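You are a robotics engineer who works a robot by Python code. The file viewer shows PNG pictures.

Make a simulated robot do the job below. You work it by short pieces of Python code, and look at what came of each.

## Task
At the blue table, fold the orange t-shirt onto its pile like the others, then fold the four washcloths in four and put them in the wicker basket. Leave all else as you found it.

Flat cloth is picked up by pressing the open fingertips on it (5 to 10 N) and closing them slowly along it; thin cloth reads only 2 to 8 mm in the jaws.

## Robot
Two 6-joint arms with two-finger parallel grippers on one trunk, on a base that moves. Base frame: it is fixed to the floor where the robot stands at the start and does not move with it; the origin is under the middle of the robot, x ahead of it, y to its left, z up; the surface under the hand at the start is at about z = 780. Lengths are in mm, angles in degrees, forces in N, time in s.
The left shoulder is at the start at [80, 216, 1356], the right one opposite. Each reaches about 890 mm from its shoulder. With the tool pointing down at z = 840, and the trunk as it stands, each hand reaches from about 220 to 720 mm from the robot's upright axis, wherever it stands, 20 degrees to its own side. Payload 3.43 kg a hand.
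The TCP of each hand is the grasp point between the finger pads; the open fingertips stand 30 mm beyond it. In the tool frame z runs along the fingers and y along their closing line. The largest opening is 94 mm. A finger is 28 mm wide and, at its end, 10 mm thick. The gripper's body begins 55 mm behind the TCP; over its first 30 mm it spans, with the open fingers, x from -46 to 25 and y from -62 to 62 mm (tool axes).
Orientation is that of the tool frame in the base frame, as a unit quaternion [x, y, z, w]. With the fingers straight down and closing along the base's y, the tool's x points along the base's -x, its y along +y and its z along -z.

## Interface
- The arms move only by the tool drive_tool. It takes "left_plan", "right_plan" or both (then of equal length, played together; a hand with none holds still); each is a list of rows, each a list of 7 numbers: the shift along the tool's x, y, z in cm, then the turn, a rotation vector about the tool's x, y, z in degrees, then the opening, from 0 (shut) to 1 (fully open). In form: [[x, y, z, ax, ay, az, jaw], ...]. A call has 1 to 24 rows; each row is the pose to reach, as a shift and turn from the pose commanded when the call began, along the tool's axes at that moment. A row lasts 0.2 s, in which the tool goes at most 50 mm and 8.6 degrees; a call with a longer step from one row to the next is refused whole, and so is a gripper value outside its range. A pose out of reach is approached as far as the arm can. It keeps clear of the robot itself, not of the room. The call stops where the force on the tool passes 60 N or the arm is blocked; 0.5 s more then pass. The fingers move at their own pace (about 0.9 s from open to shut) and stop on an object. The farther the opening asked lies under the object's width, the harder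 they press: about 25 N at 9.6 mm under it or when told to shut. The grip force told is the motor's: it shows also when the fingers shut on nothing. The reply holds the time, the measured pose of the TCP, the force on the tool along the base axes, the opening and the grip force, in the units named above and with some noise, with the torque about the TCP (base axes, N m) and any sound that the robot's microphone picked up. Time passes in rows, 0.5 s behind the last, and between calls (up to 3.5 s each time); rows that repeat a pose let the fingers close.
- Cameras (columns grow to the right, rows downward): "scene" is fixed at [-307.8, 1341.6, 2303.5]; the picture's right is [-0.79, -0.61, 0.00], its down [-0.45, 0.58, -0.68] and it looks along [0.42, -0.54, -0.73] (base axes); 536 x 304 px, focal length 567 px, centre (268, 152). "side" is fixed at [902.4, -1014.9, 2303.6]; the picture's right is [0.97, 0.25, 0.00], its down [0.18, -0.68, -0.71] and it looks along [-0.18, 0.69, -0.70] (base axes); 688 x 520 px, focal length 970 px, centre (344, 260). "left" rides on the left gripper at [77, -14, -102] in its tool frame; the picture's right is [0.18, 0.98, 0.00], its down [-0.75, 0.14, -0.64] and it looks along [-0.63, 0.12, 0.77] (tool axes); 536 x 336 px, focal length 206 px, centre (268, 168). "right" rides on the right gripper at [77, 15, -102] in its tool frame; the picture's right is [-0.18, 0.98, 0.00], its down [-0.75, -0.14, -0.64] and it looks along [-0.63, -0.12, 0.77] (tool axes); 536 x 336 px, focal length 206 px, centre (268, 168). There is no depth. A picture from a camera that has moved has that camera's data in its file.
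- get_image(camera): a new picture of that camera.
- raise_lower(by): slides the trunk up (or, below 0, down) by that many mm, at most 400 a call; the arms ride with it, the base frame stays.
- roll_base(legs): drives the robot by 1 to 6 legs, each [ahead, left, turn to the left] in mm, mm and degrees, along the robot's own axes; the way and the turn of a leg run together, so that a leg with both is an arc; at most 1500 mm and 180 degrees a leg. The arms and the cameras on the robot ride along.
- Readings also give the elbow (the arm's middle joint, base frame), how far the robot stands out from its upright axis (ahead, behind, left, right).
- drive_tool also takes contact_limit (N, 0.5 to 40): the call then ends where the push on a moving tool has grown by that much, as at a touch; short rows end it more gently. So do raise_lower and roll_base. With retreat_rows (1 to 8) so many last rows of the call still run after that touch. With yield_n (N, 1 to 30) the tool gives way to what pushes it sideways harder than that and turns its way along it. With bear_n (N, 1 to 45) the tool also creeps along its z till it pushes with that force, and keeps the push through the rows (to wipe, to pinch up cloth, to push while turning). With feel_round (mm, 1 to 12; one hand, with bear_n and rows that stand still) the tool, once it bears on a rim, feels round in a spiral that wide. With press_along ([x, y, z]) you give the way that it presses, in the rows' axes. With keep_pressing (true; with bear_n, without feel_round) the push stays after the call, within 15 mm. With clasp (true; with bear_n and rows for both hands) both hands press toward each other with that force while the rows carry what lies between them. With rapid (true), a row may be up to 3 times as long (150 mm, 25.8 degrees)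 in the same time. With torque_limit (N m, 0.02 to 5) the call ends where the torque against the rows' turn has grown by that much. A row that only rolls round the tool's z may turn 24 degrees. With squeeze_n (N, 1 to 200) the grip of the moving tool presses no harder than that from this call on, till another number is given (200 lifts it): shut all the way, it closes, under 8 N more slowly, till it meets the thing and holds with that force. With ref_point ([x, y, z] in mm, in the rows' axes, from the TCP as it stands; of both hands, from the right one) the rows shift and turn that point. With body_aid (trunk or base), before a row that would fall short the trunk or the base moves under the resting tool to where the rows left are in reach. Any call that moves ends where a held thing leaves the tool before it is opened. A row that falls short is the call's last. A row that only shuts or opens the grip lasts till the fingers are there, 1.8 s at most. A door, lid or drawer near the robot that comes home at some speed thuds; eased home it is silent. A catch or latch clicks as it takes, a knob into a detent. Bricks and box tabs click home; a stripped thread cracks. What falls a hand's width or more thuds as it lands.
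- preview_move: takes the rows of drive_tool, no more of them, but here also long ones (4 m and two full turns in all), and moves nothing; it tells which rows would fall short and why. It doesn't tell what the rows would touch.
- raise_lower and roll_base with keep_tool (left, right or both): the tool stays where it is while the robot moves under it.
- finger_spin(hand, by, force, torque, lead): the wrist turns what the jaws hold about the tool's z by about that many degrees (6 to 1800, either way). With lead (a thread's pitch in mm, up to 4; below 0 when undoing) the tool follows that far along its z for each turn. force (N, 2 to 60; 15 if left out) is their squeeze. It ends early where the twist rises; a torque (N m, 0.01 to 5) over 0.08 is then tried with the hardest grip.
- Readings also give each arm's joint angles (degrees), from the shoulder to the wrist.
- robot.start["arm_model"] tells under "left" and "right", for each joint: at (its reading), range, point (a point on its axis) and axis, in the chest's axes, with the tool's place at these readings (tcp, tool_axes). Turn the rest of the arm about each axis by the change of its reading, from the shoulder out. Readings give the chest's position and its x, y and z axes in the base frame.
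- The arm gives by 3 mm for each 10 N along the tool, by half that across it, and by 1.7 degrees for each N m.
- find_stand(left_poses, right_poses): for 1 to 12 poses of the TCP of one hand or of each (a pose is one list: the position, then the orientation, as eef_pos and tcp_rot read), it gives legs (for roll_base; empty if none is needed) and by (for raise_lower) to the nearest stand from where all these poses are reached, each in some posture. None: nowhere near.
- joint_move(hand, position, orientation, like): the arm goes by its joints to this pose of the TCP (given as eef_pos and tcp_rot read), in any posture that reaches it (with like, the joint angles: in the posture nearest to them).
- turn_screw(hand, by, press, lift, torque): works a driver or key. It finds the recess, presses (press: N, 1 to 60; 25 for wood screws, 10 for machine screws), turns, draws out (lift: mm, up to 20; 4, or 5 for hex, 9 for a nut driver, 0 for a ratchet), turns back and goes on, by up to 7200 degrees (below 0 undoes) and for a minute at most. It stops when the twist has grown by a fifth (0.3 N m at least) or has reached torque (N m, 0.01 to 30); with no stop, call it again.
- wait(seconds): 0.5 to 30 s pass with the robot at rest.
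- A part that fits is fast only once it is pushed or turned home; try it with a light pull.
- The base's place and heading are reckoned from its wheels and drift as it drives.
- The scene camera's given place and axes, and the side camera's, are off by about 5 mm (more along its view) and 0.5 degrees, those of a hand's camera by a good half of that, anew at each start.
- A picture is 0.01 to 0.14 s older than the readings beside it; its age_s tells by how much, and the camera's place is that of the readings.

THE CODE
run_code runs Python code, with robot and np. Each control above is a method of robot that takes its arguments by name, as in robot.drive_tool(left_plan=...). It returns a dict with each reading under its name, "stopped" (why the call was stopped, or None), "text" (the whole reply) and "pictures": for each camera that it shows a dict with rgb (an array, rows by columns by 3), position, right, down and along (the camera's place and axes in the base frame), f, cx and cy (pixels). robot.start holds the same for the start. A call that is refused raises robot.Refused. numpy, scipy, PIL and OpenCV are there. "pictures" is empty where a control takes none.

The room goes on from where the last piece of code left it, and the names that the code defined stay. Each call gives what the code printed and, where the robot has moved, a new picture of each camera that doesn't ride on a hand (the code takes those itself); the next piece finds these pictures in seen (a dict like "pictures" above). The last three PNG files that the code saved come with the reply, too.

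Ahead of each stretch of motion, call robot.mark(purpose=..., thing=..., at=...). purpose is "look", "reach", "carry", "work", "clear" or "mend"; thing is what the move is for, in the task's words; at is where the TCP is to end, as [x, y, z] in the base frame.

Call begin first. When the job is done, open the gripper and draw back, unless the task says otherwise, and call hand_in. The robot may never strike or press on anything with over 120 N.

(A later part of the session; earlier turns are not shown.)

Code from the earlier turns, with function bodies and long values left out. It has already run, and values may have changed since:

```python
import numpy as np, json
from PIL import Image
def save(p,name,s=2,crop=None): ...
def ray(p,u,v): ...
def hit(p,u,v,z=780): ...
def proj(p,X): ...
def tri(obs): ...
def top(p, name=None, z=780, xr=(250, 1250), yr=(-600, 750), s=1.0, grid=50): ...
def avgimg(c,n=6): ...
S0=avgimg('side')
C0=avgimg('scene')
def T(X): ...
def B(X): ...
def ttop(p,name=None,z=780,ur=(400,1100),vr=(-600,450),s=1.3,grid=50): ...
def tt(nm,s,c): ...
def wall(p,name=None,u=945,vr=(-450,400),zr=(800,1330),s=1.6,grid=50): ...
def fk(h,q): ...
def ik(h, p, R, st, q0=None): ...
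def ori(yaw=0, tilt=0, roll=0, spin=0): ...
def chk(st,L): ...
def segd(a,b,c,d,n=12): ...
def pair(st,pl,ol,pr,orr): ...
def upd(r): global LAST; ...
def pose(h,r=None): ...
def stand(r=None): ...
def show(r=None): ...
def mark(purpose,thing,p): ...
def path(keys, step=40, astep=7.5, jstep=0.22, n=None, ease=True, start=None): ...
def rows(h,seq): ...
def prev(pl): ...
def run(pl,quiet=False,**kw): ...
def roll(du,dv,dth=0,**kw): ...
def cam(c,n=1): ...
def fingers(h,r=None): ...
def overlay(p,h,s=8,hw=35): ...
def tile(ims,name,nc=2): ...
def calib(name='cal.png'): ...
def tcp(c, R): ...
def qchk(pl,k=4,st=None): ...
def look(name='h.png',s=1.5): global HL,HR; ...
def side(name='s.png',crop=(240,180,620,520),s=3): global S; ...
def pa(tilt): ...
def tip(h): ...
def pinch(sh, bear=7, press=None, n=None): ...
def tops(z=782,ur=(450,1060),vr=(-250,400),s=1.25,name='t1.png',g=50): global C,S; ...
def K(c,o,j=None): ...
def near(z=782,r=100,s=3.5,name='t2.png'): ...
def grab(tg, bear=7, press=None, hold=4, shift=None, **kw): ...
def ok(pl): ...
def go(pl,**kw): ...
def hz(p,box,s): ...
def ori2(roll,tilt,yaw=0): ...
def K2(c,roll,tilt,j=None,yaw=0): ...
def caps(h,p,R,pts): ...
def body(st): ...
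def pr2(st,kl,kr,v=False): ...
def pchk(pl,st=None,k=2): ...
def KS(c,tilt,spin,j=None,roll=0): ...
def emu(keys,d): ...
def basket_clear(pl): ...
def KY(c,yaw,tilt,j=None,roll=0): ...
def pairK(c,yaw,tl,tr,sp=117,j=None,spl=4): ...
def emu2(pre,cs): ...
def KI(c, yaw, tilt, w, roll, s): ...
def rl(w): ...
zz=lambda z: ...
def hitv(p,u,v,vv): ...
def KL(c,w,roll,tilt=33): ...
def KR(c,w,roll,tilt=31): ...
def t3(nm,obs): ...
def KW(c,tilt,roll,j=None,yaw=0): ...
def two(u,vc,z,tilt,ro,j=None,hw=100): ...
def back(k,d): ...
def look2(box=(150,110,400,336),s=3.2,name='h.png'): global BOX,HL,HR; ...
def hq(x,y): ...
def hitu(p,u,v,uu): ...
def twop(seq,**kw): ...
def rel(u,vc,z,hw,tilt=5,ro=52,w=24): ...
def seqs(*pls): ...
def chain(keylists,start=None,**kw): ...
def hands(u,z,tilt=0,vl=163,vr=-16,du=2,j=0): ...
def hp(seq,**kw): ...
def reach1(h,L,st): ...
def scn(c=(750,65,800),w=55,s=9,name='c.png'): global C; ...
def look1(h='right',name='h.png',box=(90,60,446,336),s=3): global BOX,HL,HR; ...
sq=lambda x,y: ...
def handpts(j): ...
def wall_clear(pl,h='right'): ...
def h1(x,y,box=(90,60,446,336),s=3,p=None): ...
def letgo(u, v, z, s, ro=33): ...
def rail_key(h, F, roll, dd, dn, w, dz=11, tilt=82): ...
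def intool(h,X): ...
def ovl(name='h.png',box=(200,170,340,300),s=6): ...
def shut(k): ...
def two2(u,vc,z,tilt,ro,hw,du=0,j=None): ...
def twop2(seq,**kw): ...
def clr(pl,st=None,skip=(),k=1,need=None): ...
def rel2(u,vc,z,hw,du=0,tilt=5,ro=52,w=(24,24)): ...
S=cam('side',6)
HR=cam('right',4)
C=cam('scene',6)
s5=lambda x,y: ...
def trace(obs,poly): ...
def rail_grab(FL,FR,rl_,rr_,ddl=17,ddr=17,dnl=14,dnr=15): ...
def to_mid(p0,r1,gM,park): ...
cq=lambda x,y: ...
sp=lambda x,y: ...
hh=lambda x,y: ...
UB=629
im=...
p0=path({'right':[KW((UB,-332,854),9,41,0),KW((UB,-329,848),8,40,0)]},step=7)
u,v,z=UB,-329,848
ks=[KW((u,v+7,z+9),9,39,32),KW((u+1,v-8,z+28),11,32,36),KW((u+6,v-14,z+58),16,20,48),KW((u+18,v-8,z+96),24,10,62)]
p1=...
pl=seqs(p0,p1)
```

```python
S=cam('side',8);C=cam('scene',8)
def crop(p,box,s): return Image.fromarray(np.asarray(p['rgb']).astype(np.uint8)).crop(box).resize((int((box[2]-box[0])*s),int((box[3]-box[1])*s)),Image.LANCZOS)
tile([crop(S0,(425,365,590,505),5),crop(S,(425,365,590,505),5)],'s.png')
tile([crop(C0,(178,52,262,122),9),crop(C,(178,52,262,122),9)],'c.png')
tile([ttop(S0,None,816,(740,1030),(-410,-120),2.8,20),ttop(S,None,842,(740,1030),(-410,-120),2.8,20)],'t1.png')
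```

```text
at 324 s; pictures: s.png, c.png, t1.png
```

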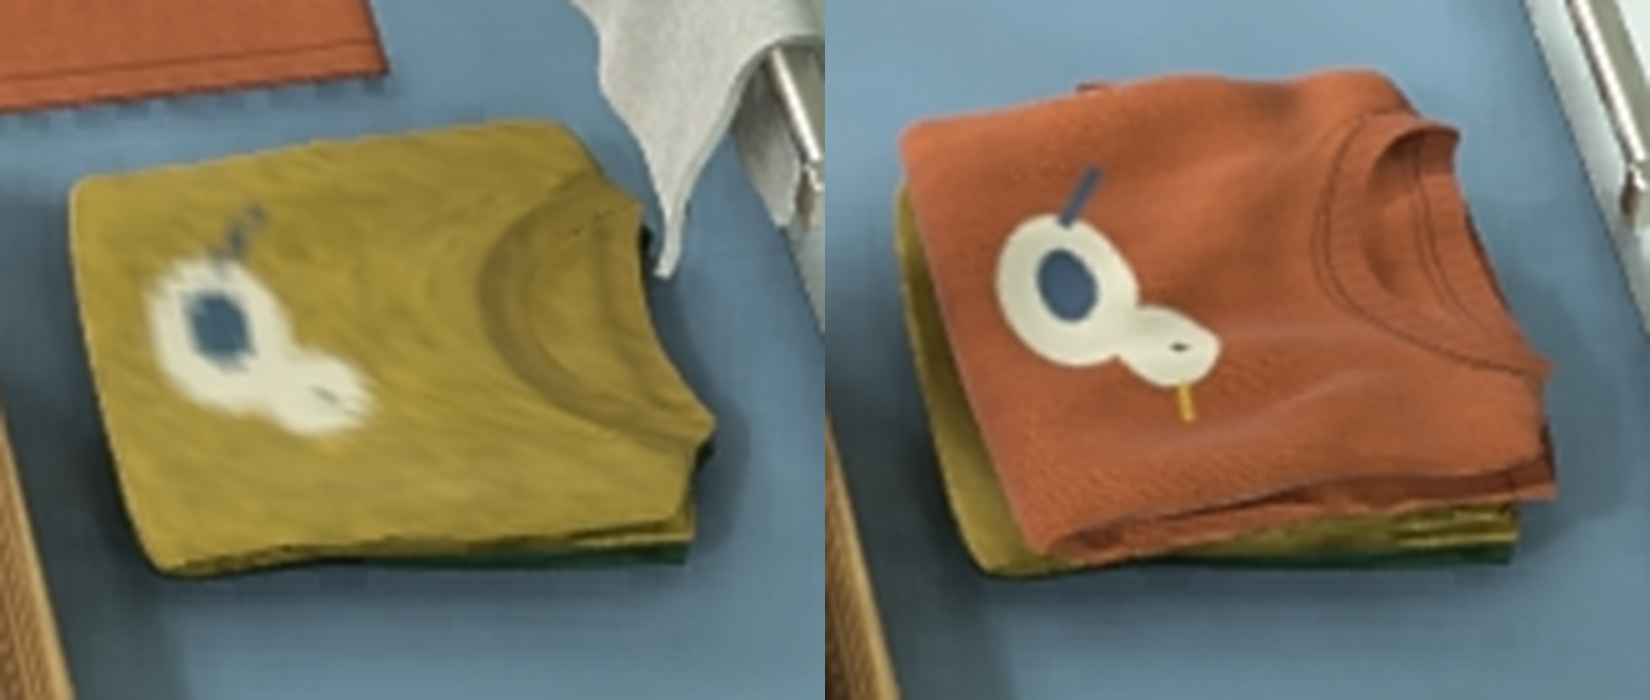

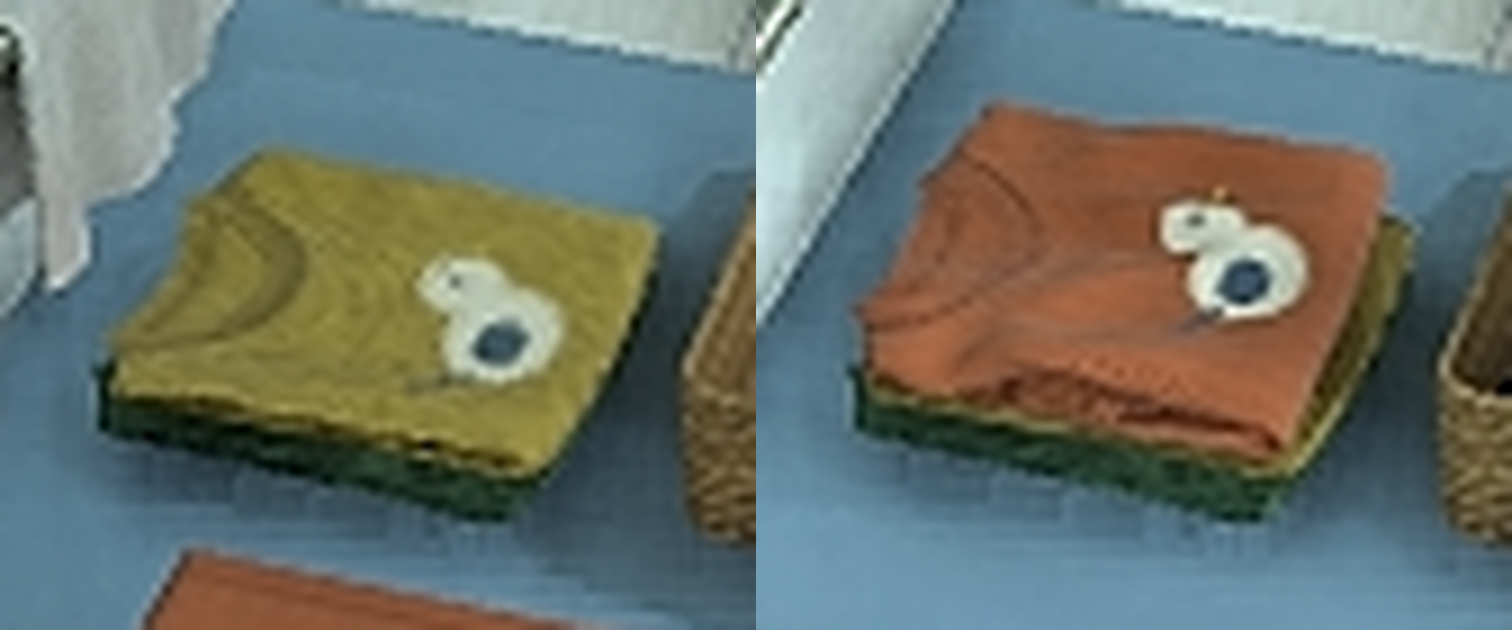

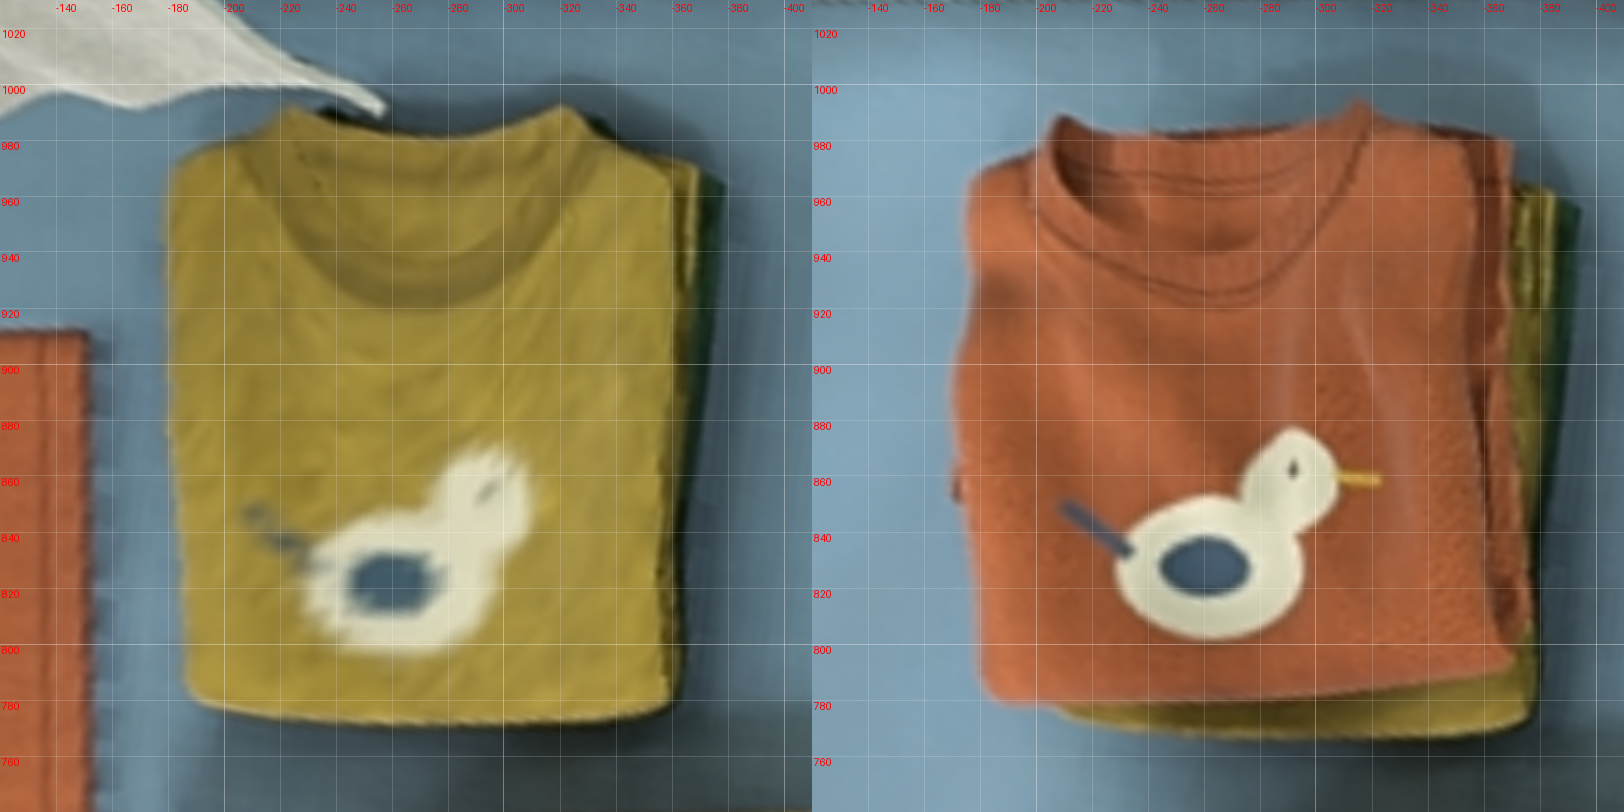

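```python
s2=lambda x,y:(S,425+(x-825)/5,365+y/5);c2=lambda x,y:(C,178+(x-756)/9,52+y/9)
s1=lambda x,y:(S0,425+x/5,365+y/5);c1=lambda x,y:(C0,178+x/9,52+y/9)
t3('old wing',[s1(217,325),c1(502,343)])
t3('wing',[s2(1066,286),c2(1242,282)])
t3('eye',[s2(1179,347),c2(1196,220)])
t3('tail tip',[s2(1095,170),c2(1180,328)])
t3('collar front',[s2(1318,245),c2(1042,222)])
t3('collar left tip',[s2(1455,130),c2(858,312)])
t3('left bump',[s2(1195,74),c2(1050,372)])
t3('right shoulder',[s2(1540,458),c2(992,108)])
t3('near left',[s2(905,135),c2(1282,438)])
t3('near right',[s2(1040,545),c2(1385,165)])
```

```text
old wing [ 822. -259.  818.] [[0.5, -0.2], [0.3, 0.1]]
wing [ 828. -264.  847.] [[1.1, -0.4], [0.5, 0.2]]
eye [ 861. -296.  849.] [[0.7, -0.2], [0.3, 0.1]]
tail tip [ 845. -220.  854.] [[-0.6, 0.3], [-0.3, -0.1]]
collar front [ 921. -264.  859.] [[1.3, -0.5], [0.6, 0.2]]
collar left tip [ 989. -206.  839.] [[0.2, -0.1], [0.1, 0.0]]
left bump [ 891. -179.  852.] [[-1.2, 0.5], [-0.6, -0.3]]
right shoulder [ 980. -353.  843.] [[0.9, -0.4], [0.4, 0.2]]
near left [ 784. -182.  837.] [[0.5, -0.2], [0.3, 0.1]]
near right [ 796. -367.  841.] [[0.6, -0.2], [0.3, 0.1]]
at 324 s; pictures: none, as the robot has not moved
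```

```python
kl=KW((635,292,1020),54,-18,94);kr=KW((635,-345,1045),50,4,94)
pl=path({'left':[kl],'right':[kr]},step=26,astep=5.5,jstep=0.1)
clr(pl,need=20)
mark('clear','wicker basket',kr[0])
go(pl)
S=cam('side',8);C=cam('scene',8)
crop(S,(285,375,470,520),6).point(lambda x:int(255*(x/255)**.8)).save('s.png')
crop(C,(235,35,340,130),9).save('c.png')
tile([crop(S0,(0,0,688,520),1.3),crop(S,(0,0,688,520),1.3)],'t1.png')
```

```text
left qmin [ 45. -10. 122.  47. -99. -41.   0.] qmax [ 52.  -5. 134.  53. -97. -39.   0.]
right qmin [  23.  -17.  134.   19. -104.  -24.    0.] qmax [ 31.  -7. 147.  28. -87. -17.  11.]
{}
arms 277 body 64
Traceback (most recent call last):
  File "code143", line 5, in <module>
    go(pl)
    ~~^^^^
  File "code24", line 9, in go
    ok(pl);return run(pl,**kw)
    ~~^^^^
  File "code24", line 7, in ok
    if 'every row is in reach' not in t: raise RuntimeError(t)
                                         ^^^^^^^^^^^^^^^^^^^^^
RuntimeError: right hand would fall short: row 5, 6 (row 5: joint 3 at its end (1 is at the shoulder); short by 5.0 mm and 1.0 degrees; no clear posture reaches the last pose from here; it does with the base 0.0 mm ahead and 100.0 to the left; it does with the tool turned by [2.0, 12.0, 9.0] degrees about the base axes; with body_aid the robot looks for a place from which the rows are in reach)
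at 324 s; pictures: scene, side
```

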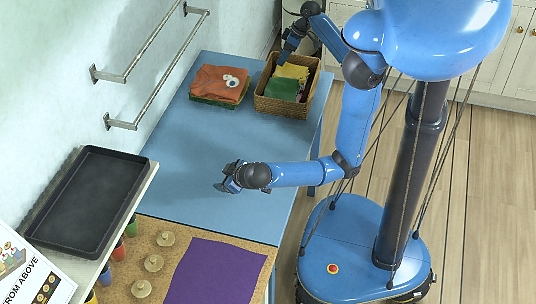

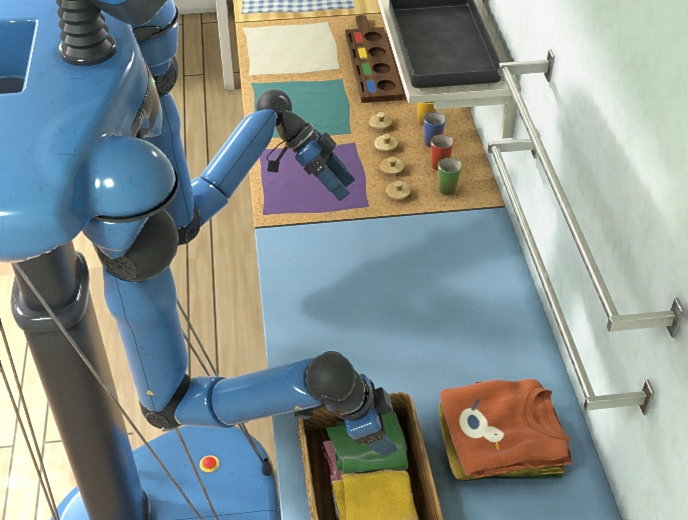

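```python
mark('clear','wicker basket',pose('right')[0]+[0,0,125])
r=upd(robot.raise_lower(by=125));show()
S=cam('side',8);C=cam('scene',8)
crop(S,(285,375,470,520),6).point(lambda x:int(255*(x/255)**.8)).save('s.png')
tile([crop(C0,(0,0,536,304),1.7),crop(C,(0,0,536,304),1.7)],'c.png')
tile([crop(S0,(0,0,688,520),1.3),crop(S,(0,0,688,520),1.3)],'t1.png')
```

```text
t 325.8 stopped None stand [ 2.142e+02 -5.240e+01 -4.000e-01  1.493e+03]
  left [ 645.2  298.7 1095.1] zdir [ 0.61 -0.41 -0.68] F [-1.6 -1.3 -1.1] w 66.4 g 0.1 q [ 45  -4 120  46 -99 -39]
  right [ 634.5 -341.6 1095.7] zdir [ 0.4   0.17 -0.9 ] F [ 0.4 -2.   0.2] w 61.9 g 0.0 q [  22   -6  131   19 -105  -16]
at 326 s; pictures: scene, side, s.png, c.png, t1.png
```

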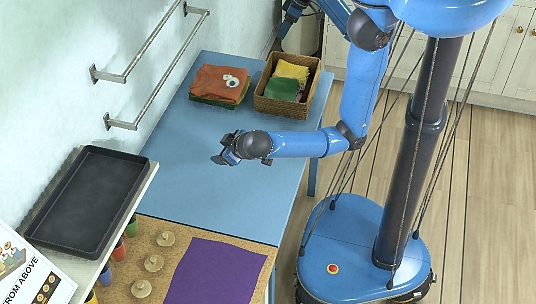

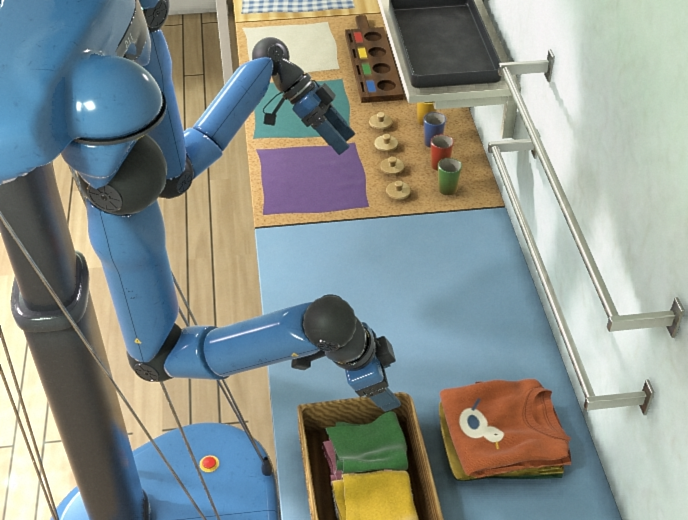

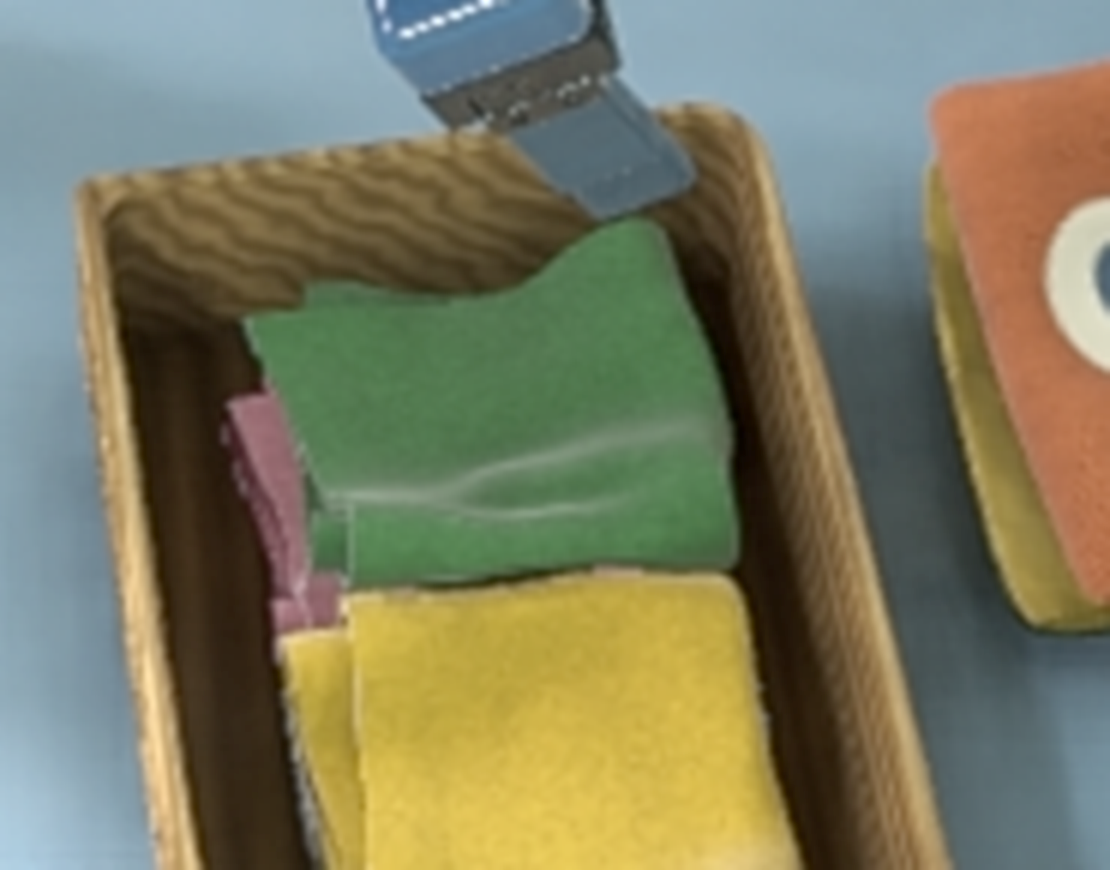

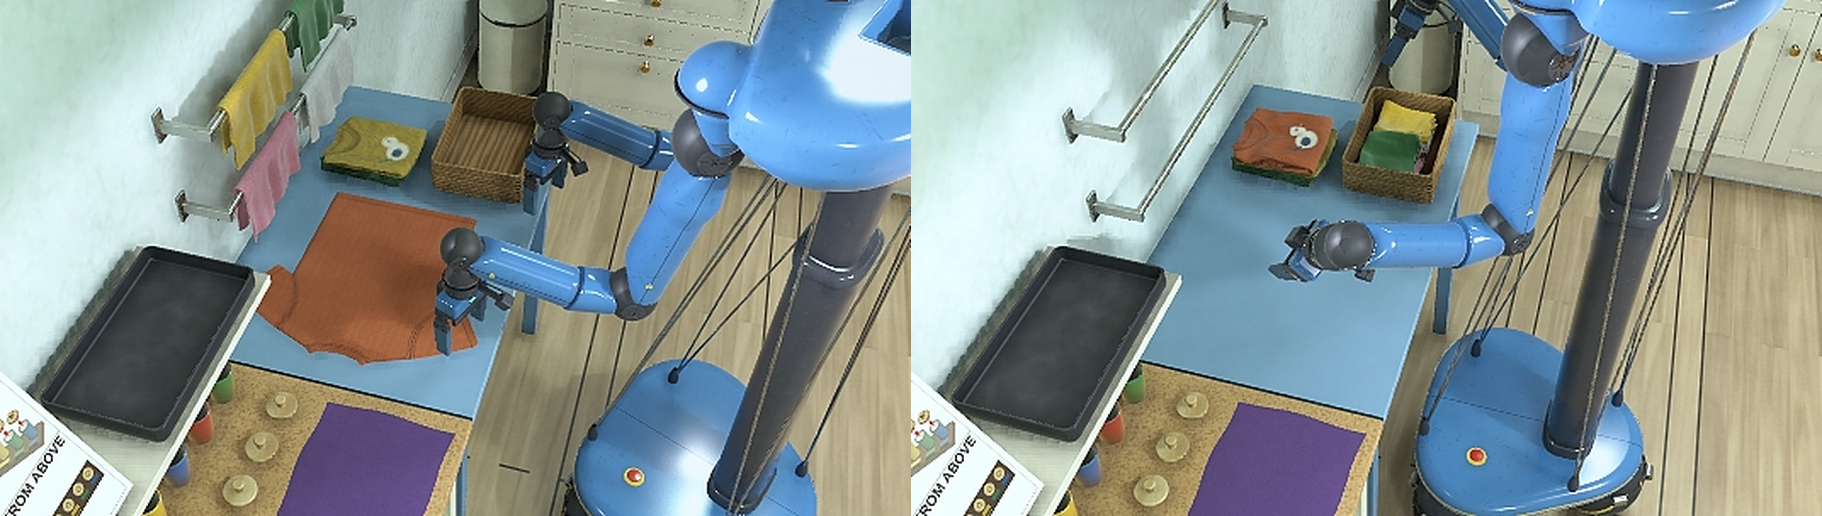

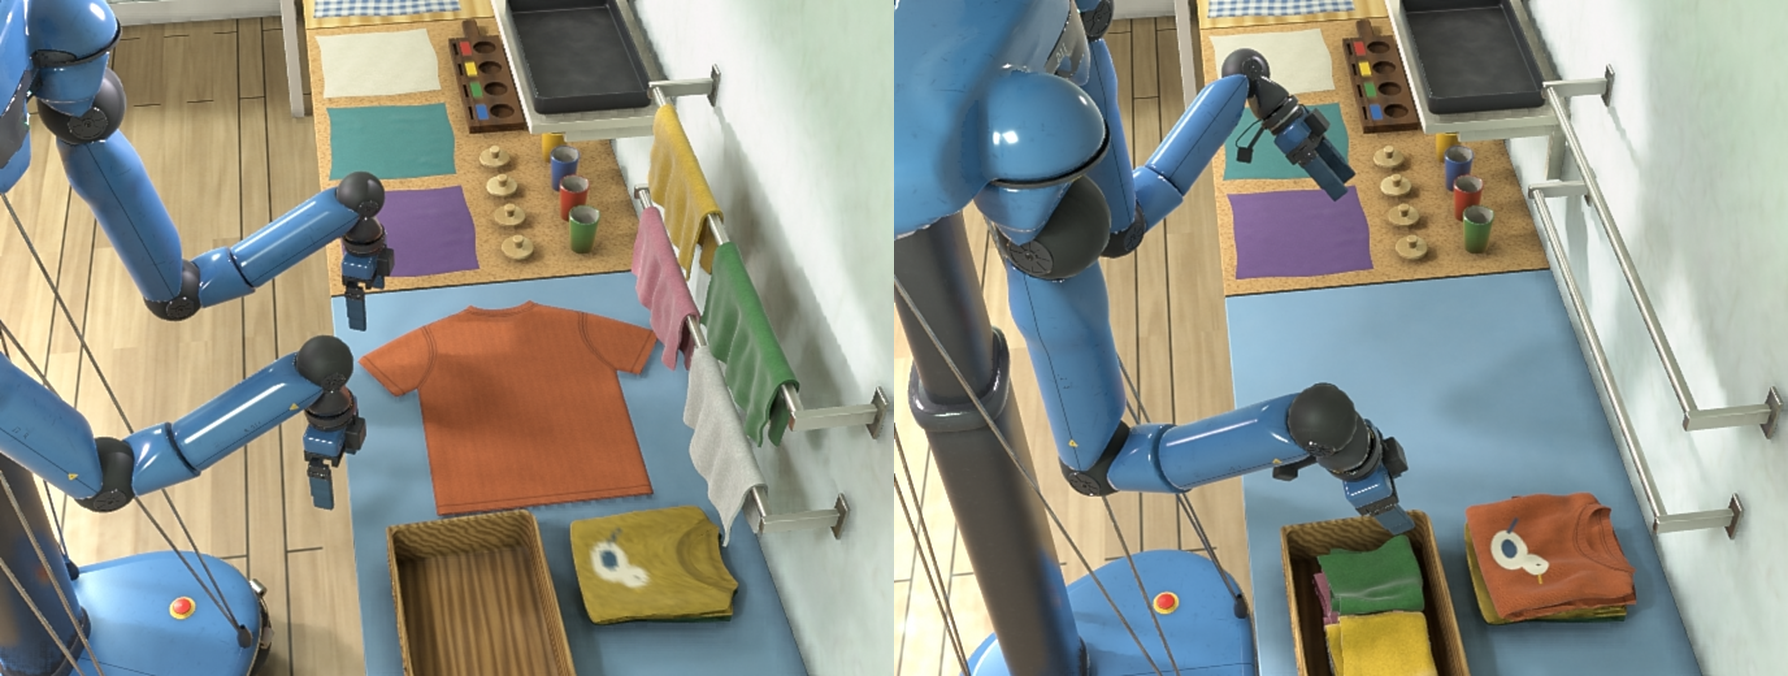

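```python
HR=cam('right',6);C=cam('scene',12)
Image.fromarray(np.asarray(HR['rgb'])[::-1,::-1].copy().astype(np.uint8)).crop((140,200,420,336)).resize((1400,680),Image.LANCZOS).point(lambda x:int(255*(x/255)**.7)).save('h.png')
crop(C,(250,48,325,122),13).point(lambda x:int(255*(x/255)**.7)).save('c.png')
tile([ttop(S,None,830,(500,730),(-500,-180),2.8,20),ttop(C,None,840,(500,730),(-500,-180),2.8,20)],'t1.png')
```

```text
at 326 s; pictures: h.png, c.png, t1.png
```

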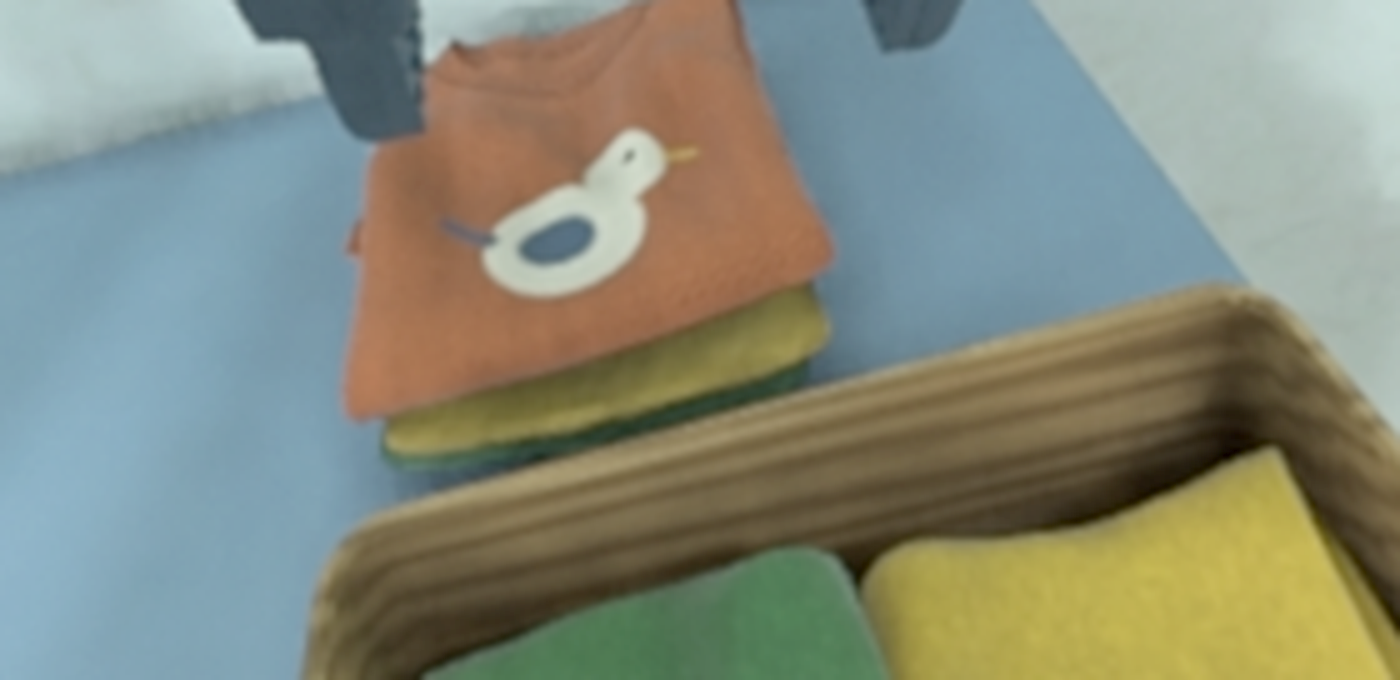

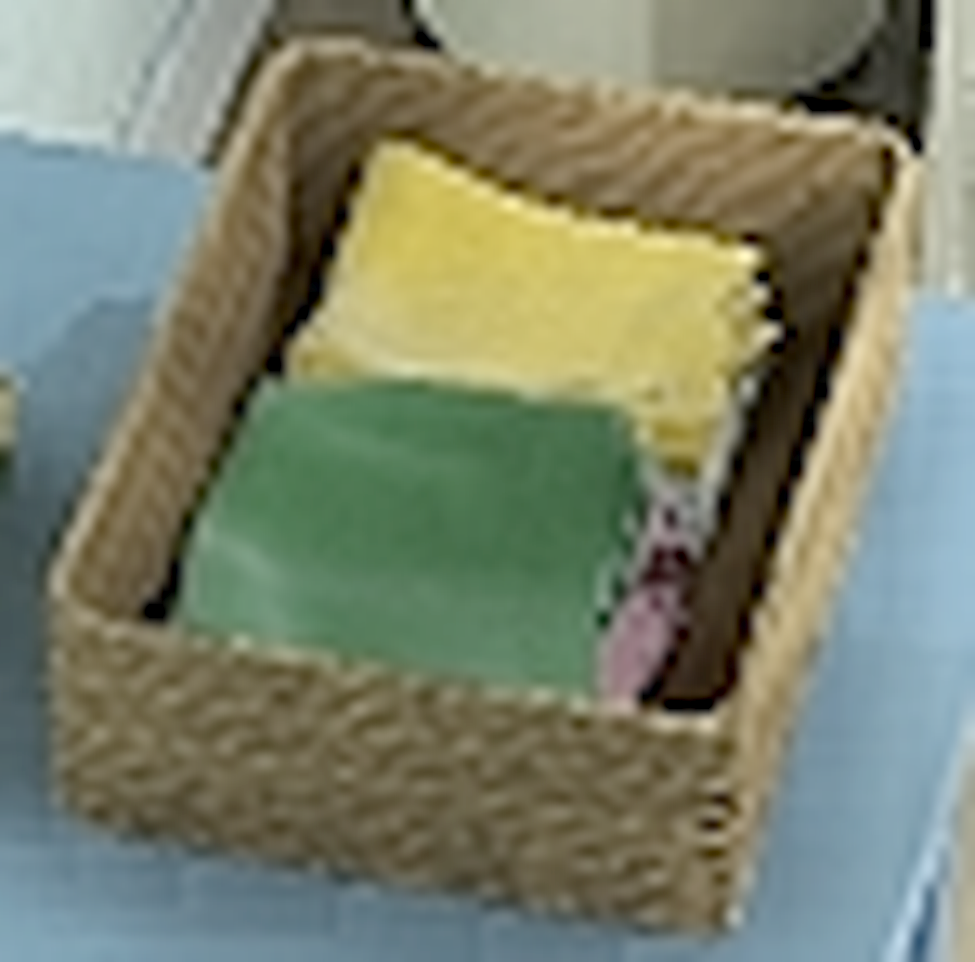

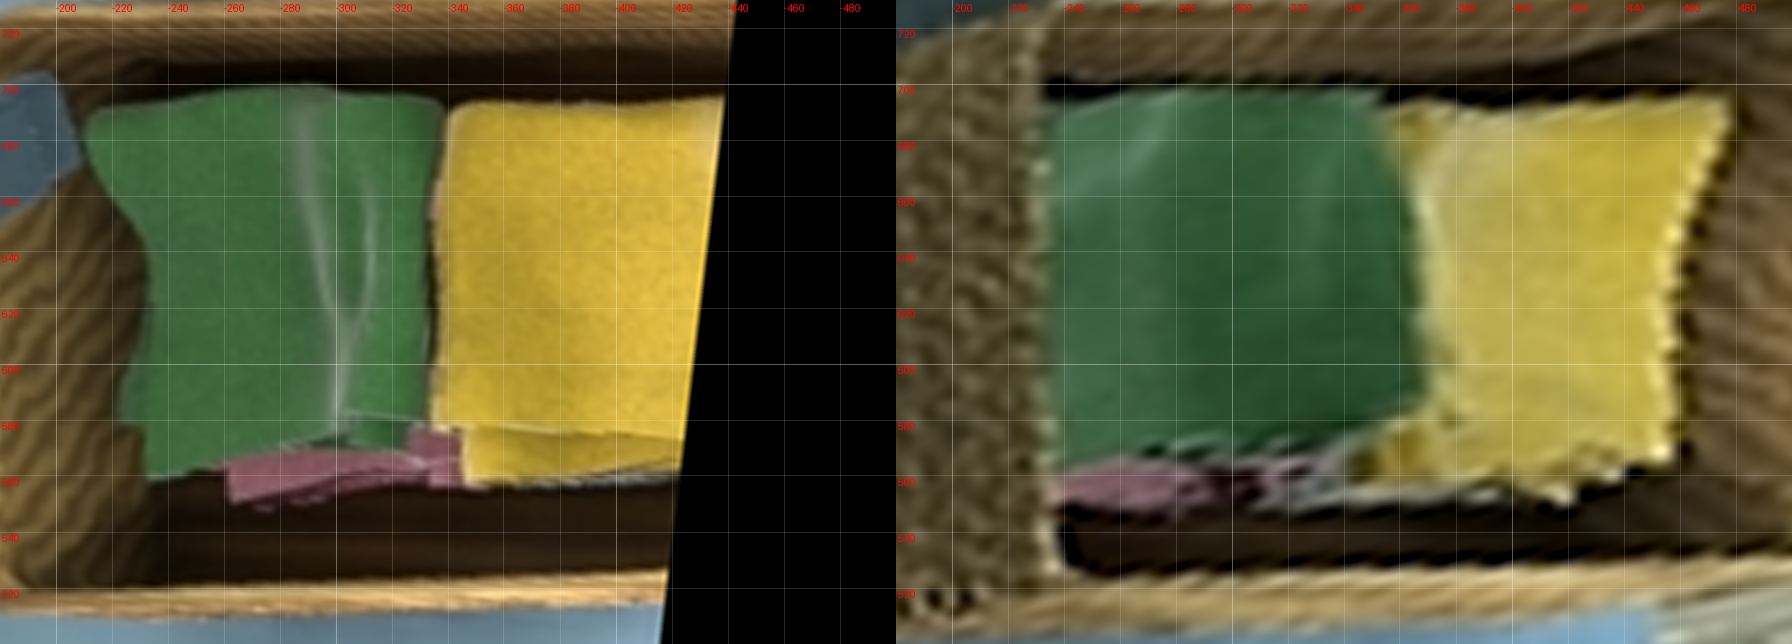

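Request:
hand_in()

```text
Handed in.
```

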